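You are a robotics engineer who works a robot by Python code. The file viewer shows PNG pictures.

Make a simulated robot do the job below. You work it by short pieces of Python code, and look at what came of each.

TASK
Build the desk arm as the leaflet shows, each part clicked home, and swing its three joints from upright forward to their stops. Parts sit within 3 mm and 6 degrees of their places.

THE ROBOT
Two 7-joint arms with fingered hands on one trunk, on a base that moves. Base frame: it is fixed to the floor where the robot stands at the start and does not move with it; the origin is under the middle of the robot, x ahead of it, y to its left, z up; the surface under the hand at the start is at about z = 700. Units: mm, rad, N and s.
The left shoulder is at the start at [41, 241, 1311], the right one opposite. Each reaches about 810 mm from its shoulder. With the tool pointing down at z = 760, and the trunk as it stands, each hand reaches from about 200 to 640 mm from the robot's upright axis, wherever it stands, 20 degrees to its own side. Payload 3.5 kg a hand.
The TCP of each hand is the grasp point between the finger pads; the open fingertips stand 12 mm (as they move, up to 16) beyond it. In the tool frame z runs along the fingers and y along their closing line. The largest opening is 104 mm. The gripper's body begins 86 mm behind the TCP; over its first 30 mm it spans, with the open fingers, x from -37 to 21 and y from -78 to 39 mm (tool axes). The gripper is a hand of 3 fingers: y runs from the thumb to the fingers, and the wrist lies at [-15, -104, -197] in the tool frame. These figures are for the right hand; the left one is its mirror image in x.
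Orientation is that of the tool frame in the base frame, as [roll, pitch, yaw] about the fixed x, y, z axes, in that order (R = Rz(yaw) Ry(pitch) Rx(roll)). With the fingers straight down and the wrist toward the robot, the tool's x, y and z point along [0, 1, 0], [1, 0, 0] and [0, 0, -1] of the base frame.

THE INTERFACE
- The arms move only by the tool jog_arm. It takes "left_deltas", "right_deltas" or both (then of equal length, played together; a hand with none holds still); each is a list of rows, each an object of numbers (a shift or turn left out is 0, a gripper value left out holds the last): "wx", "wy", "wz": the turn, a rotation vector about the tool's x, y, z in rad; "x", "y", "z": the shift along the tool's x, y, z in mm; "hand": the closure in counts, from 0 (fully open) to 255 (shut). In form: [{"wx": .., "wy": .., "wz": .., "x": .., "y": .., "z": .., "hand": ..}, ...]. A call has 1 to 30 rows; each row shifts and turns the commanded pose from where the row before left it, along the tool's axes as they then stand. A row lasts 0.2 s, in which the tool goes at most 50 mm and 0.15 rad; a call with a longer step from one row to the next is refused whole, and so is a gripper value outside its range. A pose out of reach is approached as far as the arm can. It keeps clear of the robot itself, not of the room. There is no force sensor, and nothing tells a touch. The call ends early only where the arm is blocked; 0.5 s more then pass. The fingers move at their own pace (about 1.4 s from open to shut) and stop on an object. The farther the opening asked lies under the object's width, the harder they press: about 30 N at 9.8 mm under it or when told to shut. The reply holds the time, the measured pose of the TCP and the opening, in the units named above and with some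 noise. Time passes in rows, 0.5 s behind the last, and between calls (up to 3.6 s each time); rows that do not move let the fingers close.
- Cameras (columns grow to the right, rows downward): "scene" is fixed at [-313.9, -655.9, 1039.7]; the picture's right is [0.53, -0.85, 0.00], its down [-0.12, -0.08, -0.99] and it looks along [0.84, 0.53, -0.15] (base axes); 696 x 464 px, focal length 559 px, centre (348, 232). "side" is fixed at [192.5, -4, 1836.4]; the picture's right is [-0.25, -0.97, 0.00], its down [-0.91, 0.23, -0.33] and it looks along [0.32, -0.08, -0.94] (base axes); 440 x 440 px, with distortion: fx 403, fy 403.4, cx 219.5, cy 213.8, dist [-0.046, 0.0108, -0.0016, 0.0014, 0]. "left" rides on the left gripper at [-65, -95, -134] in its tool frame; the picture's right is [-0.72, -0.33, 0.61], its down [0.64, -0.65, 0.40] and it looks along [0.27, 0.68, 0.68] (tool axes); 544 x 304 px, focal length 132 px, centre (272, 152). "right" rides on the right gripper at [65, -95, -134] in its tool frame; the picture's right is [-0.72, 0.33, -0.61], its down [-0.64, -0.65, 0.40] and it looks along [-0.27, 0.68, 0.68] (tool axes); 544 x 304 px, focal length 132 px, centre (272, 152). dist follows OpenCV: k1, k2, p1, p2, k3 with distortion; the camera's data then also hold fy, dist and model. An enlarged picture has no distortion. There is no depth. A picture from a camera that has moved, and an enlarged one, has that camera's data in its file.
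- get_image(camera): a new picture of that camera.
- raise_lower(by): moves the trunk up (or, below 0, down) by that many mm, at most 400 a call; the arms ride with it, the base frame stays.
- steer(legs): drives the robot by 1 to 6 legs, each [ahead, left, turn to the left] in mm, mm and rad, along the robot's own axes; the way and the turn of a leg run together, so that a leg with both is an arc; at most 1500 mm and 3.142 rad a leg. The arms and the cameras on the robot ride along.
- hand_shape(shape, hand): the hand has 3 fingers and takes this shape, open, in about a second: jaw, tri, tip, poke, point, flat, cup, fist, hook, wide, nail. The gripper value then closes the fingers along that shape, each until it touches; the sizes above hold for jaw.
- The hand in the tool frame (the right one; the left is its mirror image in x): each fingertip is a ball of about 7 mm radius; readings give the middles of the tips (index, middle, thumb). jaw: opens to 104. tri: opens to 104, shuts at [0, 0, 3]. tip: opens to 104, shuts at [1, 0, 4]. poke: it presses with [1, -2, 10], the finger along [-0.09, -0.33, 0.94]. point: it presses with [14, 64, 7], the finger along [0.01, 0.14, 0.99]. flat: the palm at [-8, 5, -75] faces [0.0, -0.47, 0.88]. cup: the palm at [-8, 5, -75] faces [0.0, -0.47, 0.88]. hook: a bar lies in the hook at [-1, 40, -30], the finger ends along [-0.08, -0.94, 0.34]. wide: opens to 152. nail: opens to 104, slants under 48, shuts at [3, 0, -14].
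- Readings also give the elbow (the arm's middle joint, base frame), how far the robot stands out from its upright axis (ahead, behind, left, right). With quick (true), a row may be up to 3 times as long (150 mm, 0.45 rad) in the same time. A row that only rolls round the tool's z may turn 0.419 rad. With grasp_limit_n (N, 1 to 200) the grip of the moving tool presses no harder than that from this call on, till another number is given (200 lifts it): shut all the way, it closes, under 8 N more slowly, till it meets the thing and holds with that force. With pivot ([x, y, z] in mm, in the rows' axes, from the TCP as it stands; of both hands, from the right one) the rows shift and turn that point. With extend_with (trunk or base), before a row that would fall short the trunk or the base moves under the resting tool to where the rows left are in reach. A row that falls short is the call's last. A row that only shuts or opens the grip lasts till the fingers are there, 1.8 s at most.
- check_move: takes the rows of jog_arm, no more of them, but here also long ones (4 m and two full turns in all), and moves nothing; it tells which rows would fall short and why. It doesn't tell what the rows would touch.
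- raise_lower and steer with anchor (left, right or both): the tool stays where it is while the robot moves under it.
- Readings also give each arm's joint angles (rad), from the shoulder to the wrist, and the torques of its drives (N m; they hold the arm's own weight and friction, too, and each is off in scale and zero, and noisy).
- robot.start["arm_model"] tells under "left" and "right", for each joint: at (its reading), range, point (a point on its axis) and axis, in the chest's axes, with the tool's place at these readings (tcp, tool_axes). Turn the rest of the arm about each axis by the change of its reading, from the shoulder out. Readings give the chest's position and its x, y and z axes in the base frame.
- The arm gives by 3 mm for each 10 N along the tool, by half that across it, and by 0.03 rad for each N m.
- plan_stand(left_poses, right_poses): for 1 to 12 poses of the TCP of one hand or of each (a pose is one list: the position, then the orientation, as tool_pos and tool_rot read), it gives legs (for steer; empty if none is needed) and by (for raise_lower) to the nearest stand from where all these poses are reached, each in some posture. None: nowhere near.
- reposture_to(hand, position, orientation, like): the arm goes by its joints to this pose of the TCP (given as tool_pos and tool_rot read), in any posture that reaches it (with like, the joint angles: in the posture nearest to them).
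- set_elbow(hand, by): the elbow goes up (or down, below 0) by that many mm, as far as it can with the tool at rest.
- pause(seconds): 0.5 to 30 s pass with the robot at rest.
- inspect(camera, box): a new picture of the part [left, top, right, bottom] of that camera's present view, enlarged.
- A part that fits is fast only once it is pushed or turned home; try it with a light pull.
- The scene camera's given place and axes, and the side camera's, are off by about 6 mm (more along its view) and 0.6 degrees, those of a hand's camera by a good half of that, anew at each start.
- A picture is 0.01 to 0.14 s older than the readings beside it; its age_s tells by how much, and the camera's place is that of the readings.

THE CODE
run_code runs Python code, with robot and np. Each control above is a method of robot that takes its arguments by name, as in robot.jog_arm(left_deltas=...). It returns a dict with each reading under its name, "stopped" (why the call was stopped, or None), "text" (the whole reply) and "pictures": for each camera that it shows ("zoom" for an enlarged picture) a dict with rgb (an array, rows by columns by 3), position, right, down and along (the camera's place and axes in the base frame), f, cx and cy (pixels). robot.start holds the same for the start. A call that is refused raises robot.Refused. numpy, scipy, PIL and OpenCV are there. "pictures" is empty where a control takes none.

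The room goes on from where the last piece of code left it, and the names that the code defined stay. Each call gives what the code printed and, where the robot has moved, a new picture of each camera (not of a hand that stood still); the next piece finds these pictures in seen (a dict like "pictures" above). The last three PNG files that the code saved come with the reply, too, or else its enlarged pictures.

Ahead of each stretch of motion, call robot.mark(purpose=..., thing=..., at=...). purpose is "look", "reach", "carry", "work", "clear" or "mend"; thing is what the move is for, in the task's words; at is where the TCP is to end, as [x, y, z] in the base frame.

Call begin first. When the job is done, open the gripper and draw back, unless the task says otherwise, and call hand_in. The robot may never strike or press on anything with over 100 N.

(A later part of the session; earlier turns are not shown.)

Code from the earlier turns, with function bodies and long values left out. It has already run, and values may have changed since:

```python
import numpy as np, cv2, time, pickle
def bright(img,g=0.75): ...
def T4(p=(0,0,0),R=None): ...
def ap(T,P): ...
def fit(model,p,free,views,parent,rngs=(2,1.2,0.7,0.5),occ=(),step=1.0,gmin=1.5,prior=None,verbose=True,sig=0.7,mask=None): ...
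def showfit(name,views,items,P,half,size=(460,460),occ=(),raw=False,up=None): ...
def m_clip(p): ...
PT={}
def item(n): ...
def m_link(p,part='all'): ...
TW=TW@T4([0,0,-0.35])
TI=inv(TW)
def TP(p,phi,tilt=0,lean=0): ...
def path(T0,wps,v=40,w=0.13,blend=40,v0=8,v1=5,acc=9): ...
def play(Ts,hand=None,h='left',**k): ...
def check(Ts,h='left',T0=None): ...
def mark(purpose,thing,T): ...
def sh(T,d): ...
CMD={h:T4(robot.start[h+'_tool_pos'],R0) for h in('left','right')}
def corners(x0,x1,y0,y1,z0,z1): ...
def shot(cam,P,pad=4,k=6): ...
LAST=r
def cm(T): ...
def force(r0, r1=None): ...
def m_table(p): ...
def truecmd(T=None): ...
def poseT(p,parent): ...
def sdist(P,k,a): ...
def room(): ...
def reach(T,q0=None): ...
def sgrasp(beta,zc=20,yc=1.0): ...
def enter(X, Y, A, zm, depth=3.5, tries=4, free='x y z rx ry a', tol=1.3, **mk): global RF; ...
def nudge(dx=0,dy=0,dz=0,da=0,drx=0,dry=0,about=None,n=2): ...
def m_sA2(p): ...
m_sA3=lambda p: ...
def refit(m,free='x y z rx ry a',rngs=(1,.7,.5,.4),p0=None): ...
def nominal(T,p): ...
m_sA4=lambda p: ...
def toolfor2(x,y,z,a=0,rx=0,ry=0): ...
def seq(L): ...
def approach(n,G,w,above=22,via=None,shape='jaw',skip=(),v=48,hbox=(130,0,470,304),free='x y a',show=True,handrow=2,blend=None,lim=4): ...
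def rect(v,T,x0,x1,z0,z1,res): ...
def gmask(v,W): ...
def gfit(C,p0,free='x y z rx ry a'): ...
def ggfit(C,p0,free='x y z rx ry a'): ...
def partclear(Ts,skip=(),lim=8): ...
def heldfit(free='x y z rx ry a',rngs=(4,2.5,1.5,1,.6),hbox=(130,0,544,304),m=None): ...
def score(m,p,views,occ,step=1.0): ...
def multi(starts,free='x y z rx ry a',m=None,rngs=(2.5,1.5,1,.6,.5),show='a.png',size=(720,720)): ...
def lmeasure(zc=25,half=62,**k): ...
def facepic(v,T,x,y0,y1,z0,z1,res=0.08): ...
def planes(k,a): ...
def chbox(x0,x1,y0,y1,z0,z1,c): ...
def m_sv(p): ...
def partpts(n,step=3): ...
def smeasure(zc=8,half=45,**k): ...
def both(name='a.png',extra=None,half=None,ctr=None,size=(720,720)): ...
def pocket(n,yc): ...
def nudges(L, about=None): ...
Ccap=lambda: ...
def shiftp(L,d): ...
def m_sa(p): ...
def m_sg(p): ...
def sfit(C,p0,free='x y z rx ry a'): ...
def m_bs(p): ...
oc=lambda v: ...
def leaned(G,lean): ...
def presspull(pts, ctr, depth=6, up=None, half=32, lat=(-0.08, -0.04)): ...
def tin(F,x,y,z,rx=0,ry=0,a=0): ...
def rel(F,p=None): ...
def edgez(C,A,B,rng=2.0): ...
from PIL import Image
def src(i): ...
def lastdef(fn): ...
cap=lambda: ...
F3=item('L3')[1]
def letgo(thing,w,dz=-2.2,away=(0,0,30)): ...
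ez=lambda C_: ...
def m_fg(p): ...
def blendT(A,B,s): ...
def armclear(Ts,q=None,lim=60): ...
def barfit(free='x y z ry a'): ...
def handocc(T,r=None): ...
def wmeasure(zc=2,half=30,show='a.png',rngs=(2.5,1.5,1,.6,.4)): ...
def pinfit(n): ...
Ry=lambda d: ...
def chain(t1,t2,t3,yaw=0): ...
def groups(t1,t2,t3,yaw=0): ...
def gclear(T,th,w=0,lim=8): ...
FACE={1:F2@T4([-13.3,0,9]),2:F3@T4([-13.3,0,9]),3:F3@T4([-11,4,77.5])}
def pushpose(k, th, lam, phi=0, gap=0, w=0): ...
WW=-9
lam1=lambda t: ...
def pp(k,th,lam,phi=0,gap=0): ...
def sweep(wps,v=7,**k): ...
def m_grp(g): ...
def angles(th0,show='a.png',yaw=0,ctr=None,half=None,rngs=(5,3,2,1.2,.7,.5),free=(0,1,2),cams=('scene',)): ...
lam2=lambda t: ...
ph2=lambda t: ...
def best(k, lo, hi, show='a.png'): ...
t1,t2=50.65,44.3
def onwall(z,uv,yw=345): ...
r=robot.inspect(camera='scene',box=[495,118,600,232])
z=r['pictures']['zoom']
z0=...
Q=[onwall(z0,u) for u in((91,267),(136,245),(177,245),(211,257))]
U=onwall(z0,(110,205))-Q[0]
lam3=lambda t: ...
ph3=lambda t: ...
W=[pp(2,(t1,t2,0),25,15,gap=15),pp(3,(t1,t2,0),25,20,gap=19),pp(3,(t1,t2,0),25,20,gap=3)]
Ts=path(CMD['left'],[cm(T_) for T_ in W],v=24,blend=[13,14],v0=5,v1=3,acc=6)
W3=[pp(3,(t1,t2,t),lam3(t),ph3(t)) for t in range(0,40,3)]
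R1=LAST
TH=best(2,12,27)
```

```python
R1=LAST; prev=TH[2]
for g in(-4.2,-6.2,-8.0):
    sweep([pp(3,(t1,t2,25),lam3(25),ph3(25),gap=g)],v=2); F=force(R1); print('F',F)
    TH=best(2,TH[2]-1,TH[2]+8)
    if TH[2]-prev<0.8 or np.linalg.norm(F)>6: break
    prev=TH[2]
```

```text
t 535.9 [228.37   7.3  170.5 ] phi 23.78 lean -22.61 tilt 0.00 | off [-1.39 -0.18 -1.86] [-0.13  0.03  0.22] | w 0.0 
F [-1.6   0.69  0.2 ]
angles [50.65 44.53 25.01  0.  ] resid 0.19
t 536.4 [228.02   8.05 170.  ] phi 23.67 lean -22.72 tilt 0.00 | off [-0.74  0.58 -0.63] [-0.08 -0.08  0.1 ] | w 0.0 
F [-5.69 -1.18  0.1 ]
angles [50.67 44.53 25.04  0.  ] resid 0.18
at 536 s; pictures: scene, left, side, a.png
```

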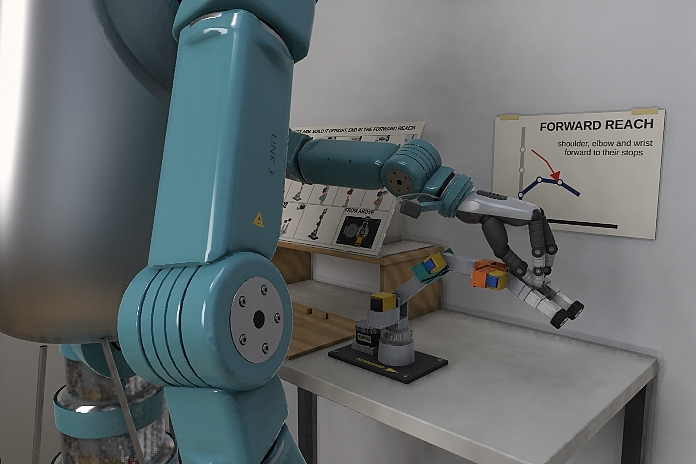

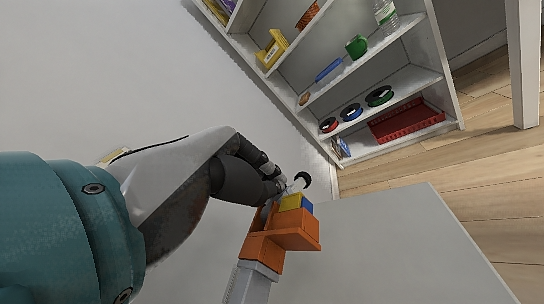

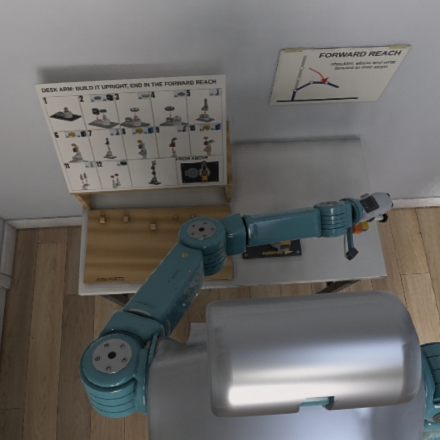

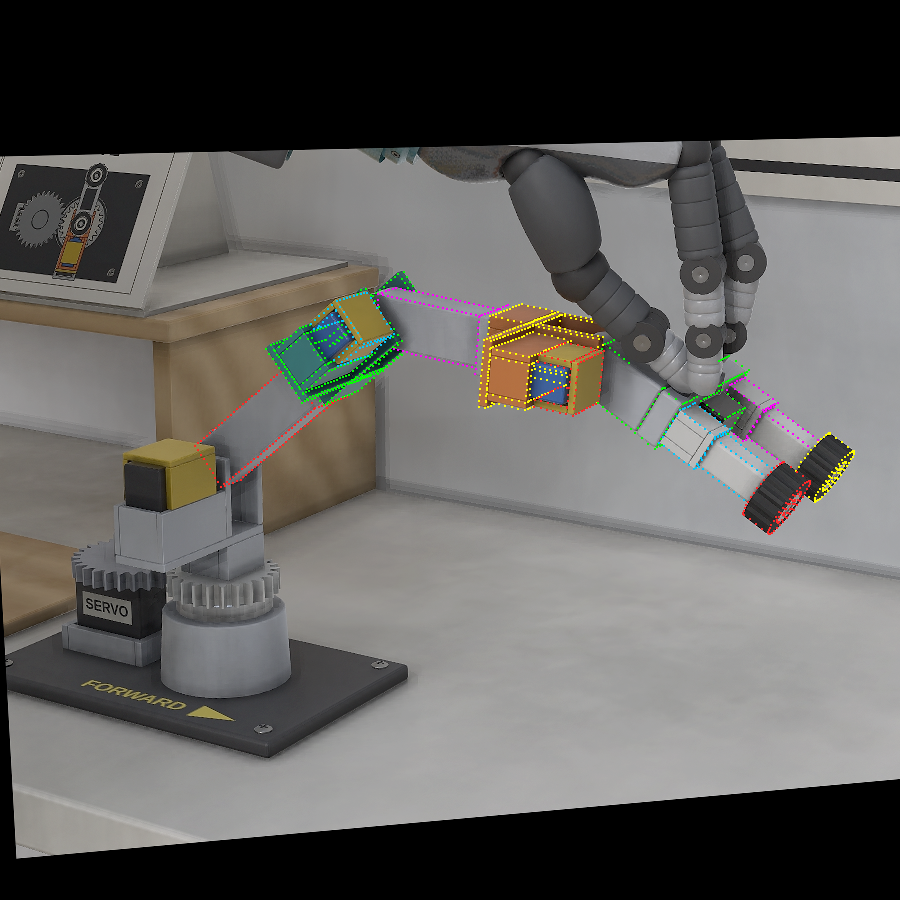

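```python
c=truecmd(); E=TP([-190,-20,270],10,0,-10)
W=[sh(c,[2,0,34]),TP([175,5,272],20,0,-25),TP([0,-5,300],15,0,-18),E]
Ts=path(CMD['left'],[cm(T_) for T_ in W],v=44,blend=[18,50,80],v0=6,v1=6,acc=7); print(len(Ts)); th=(50.66,44.5,25)
cl=[min([x[0] for x in gclear(truecmd(T_),th,w=WW if i<4 else 104,lim=200).values()]) for i,T_ in enumerate(Ts)]; print(cl)
assert min(cl[2:])>8 and check(Ts)
mark('clear','desk arm',E); play(Ts,hand={4:0})
TH=angles(th,rngs=(2,1.2,.7,.5),free=(0,1,2,3),cams=('scene','side'))
```

```text
17
[2.5, 16.4, 26.6, 44.3, 41.0, 52.0, 76.0, 108.4, 109.8, 121.9, 139.2, 153.9, 167.0, 169.3, 165.6, 164.0, 163.4]
t 540.2 [-189.02  -19.01  270.2 ] phi 9.85 lean -10.29 tilt -0.23 | off [-2.87 -0.92 -1.64] [-0.35 -0.2  -0.01] | w 97.4 
angles [50.64 44.58 25.11  0.08] resid 0.22
at 544 s; pictures: scene, left, side, a.png
```

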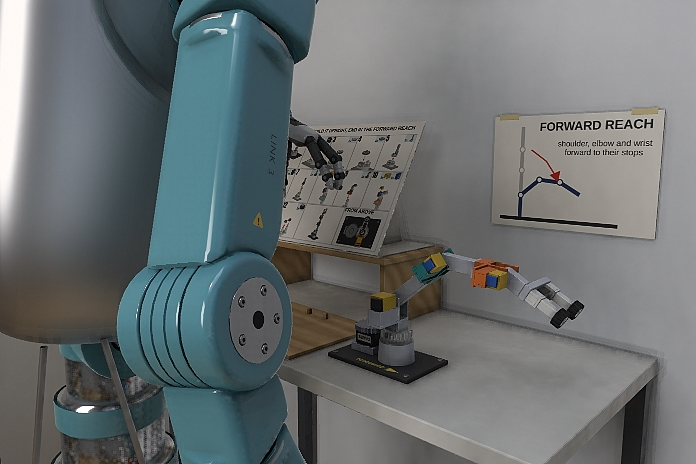

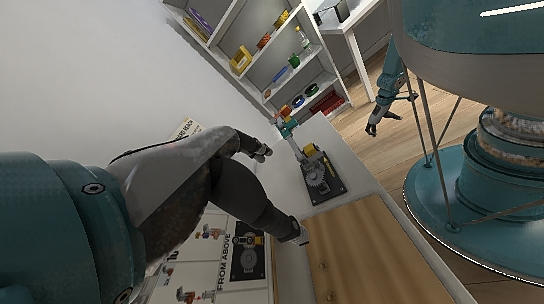

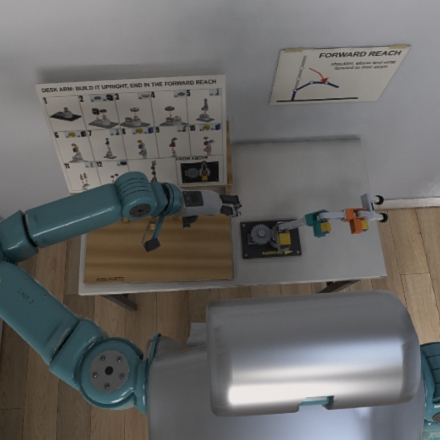

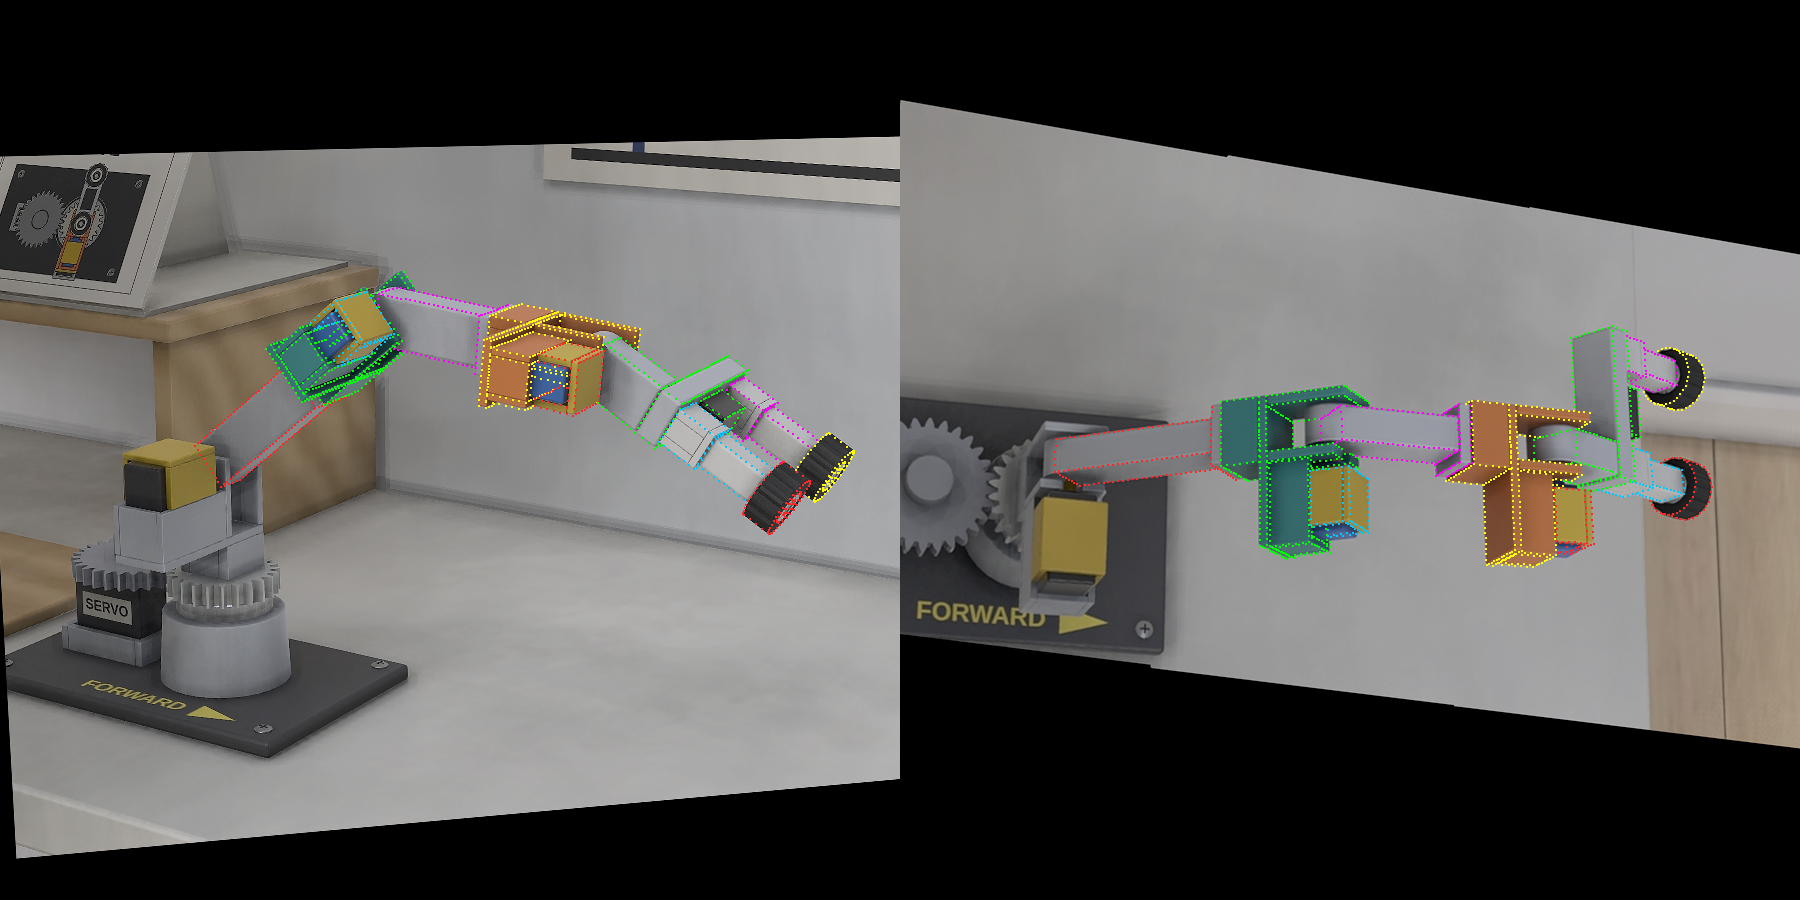

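```python
G=groups(*TH); Cv=shot('scene',corners(-100,300,-60,70,-10,215),1)
for n in('sB','cB','b2','c2','b1','c1','f1','f2','wh1','wh2'):
    m=PT[n][0]; p0=dict(PT[n][1],x=0,y=0,z=0,a=0,rx=0,ry=0); print(n,end=' ')
    fit(m,p0,'z',[Cv],G[n][1],occ=[G[k] for k in G if k!=n],rngs=(2,1.2,.7,.4))
for n in('gw','sg','L1'):
    print(n,'%.2f'%PT[n][1]['z'],end=' '); m=PT[n][0] if n!='L1' else (lambda p:m_link(p,'low'))
    fit(m,PT[n][1],'x z',[Cv],TW,occ=[item(k) for k in('gw','sg','bear','sB','cB') if k!=n]+([G['L1l']] if n!='L1' else []),rngs=(1.2,.7,.4))
ims=[bright(Cv.look(P_,h,(520,520)).img,0.8) for P_,h in((ap(TW,[-28,-10,55]),68),(ap(G['c2'][1],[0,10,0]),42),(ap(G['c1'][1],[0,10,0]),42),(ap(G['f1'][1],[0,25,25]),48))]
Image.fromarray(np.vstack([np.hstack(ims[:2]),np.hstack(ims[2:])])).save('a.png')
```

```text
sB {'z': -0.02} [('scene', 108, 0.07)]
cB {'z': -0.23} [('scene', 313, 0.15)]
b2 {'z': -0.23} [('scene', 62, 0.12)]
c2 {'z': 0.44} [('scene', 236, 0.23)]
b1 {'z': 0.26} [('scene', 81, 0.22)]
c1 {'z': 0.22} [('scene', 238, 0.11)]
f1 {'z': 0.05} [('scene', 184, 0.19)]
f2 {'z': 0.06} [('scene', 164, 0.21)]
wh1 {'z': 0.38} [('scene', 179, 0.07)]
wh2 {'z': 0.25} [('scene', 193, 0.07)]
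gw 40.43 {'x': -0.37, 'z': 40.35} [('scene', 85, 0.07)]
sg -0.15 {'x': -61.88, 'z': -0.02} [('scene', 336, 0.07)]
L1 50.97 {'x': 0.2, 'z': 50.94} [('scene', 784, 0.11)]
at 548 s; pictures: a.png
```

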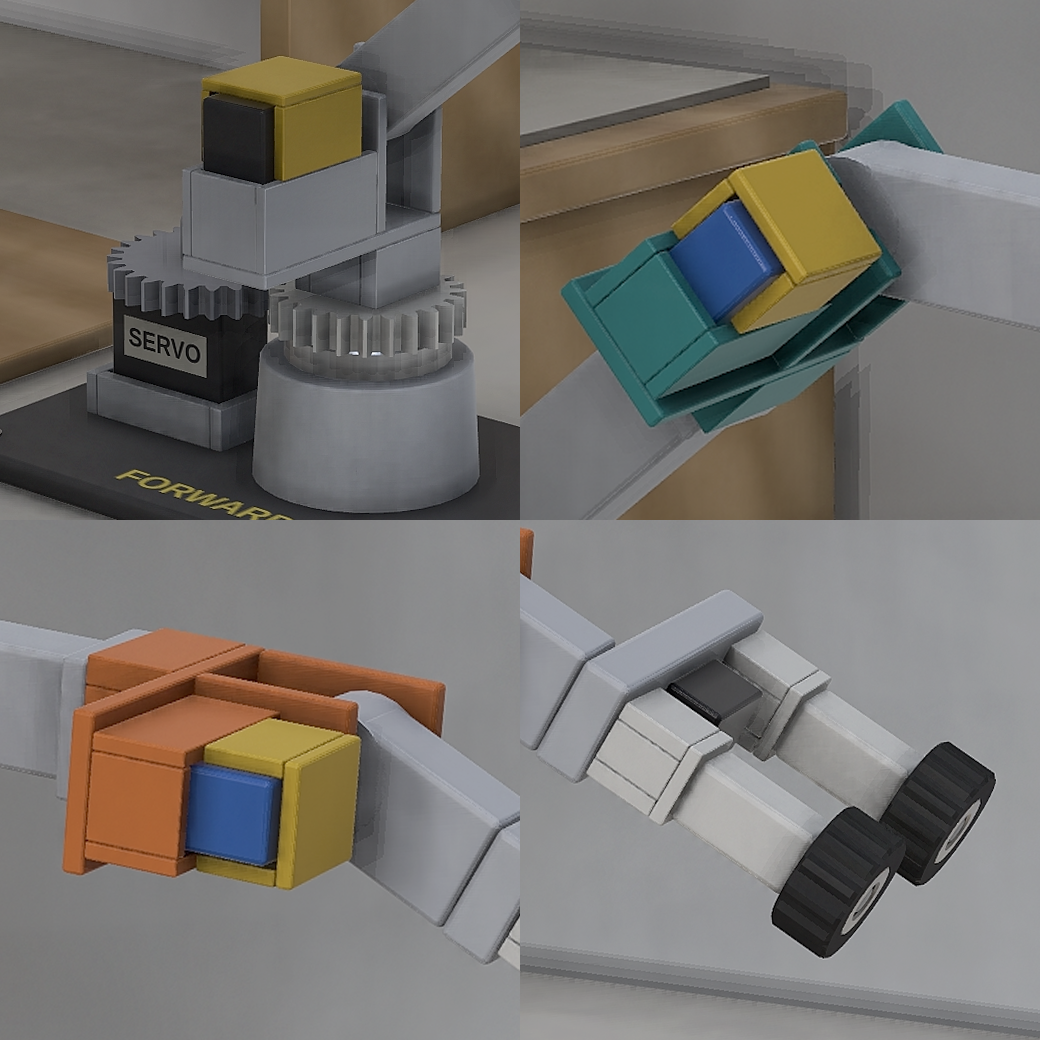

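```python
Sv=shot('side',corners(40,130,-60,20,130,210),1); vs=[Cv,Sv]
pl=fit(lambda p:m_link(p,'low'),dict(PT['L2'][1],x=0,y=0,z=0,a=0),'x y z ry',vs,G['L2l'][1],occ=[G[k] for k in G if k!='L2l'],rngs=(1,.6,.4))
Fp=poseT(pl,G['L2l'][1]); pc=fit(m_clip,dict(PT['c2'][1],x=0,y=-29.86,z=37.8,a=-1.3,rx=-0.6,ry=0.6),'x y z',vs,Fp,occ=[G[k] for k in G if k!='c2'],rngs=(1.6,1,.6,.4))
showfit('a.png',vs,[(m_clip(pc),poseT(pc,Fp))],ap(Fp,[0,-30,42]),24,(600,600),occ=[G['b2'],G['L2l']],raw=True)
```

```text
{'x': 0.15, 'y': -0.03, 'z': 0.27, 'ry': -0.48} [('scene', 706, 0.12), ('side', 804, 0.22)]
{'x': -0.22, 'y': -29.88, 'z': 36.94} [('scene', 239, 0.13), ('side', 216, 0.17)]
at 550 s; pictures: a.png
```

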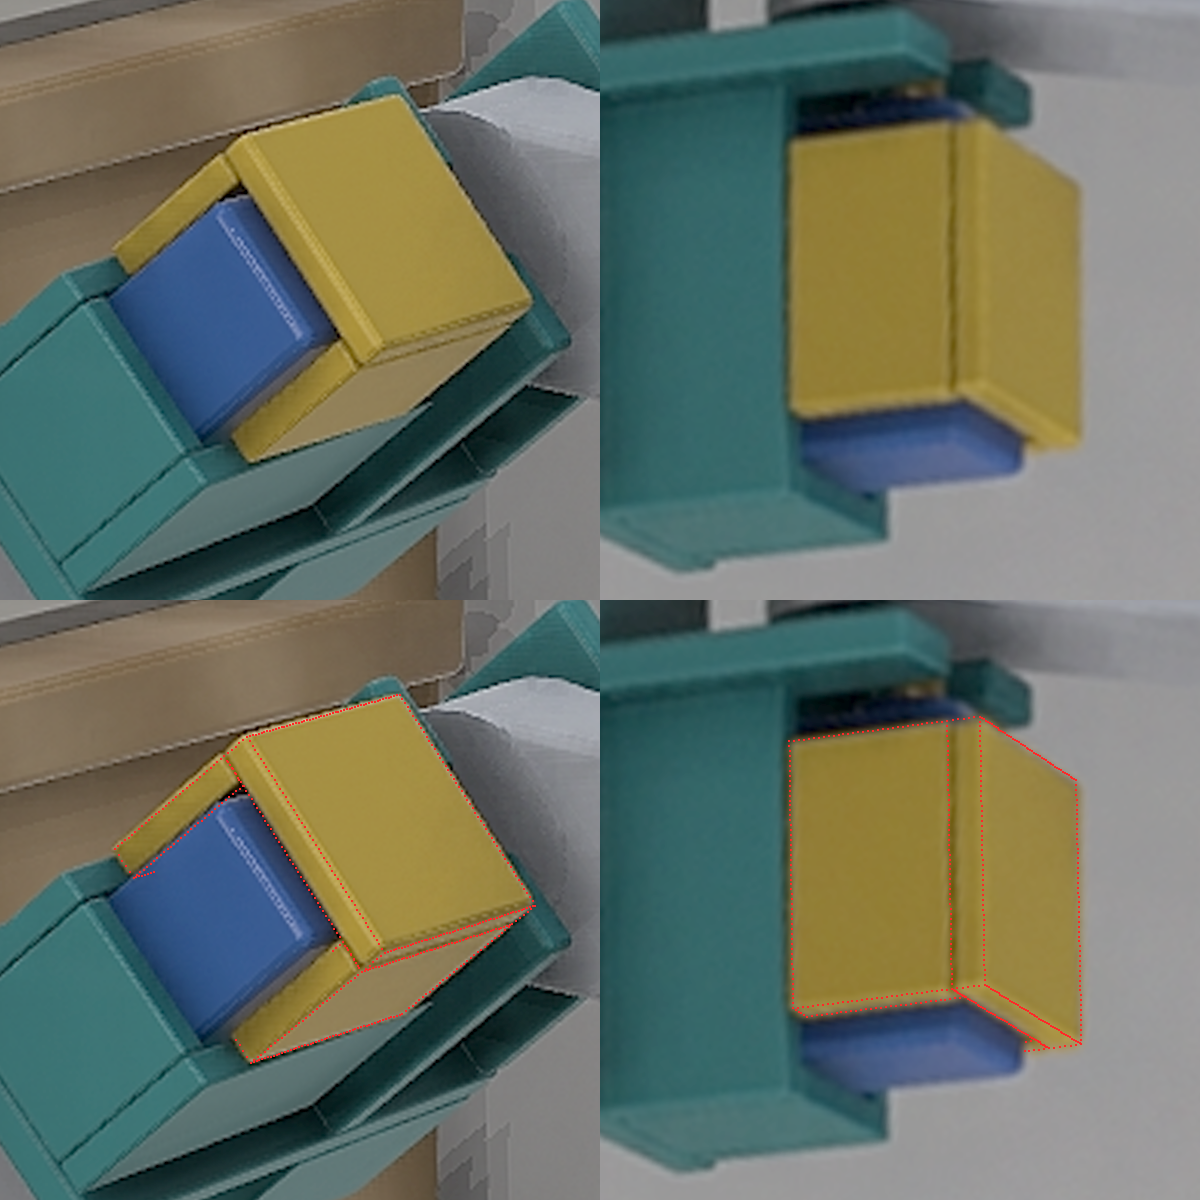

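Request:
hand_in()

```text
Handed in.
```

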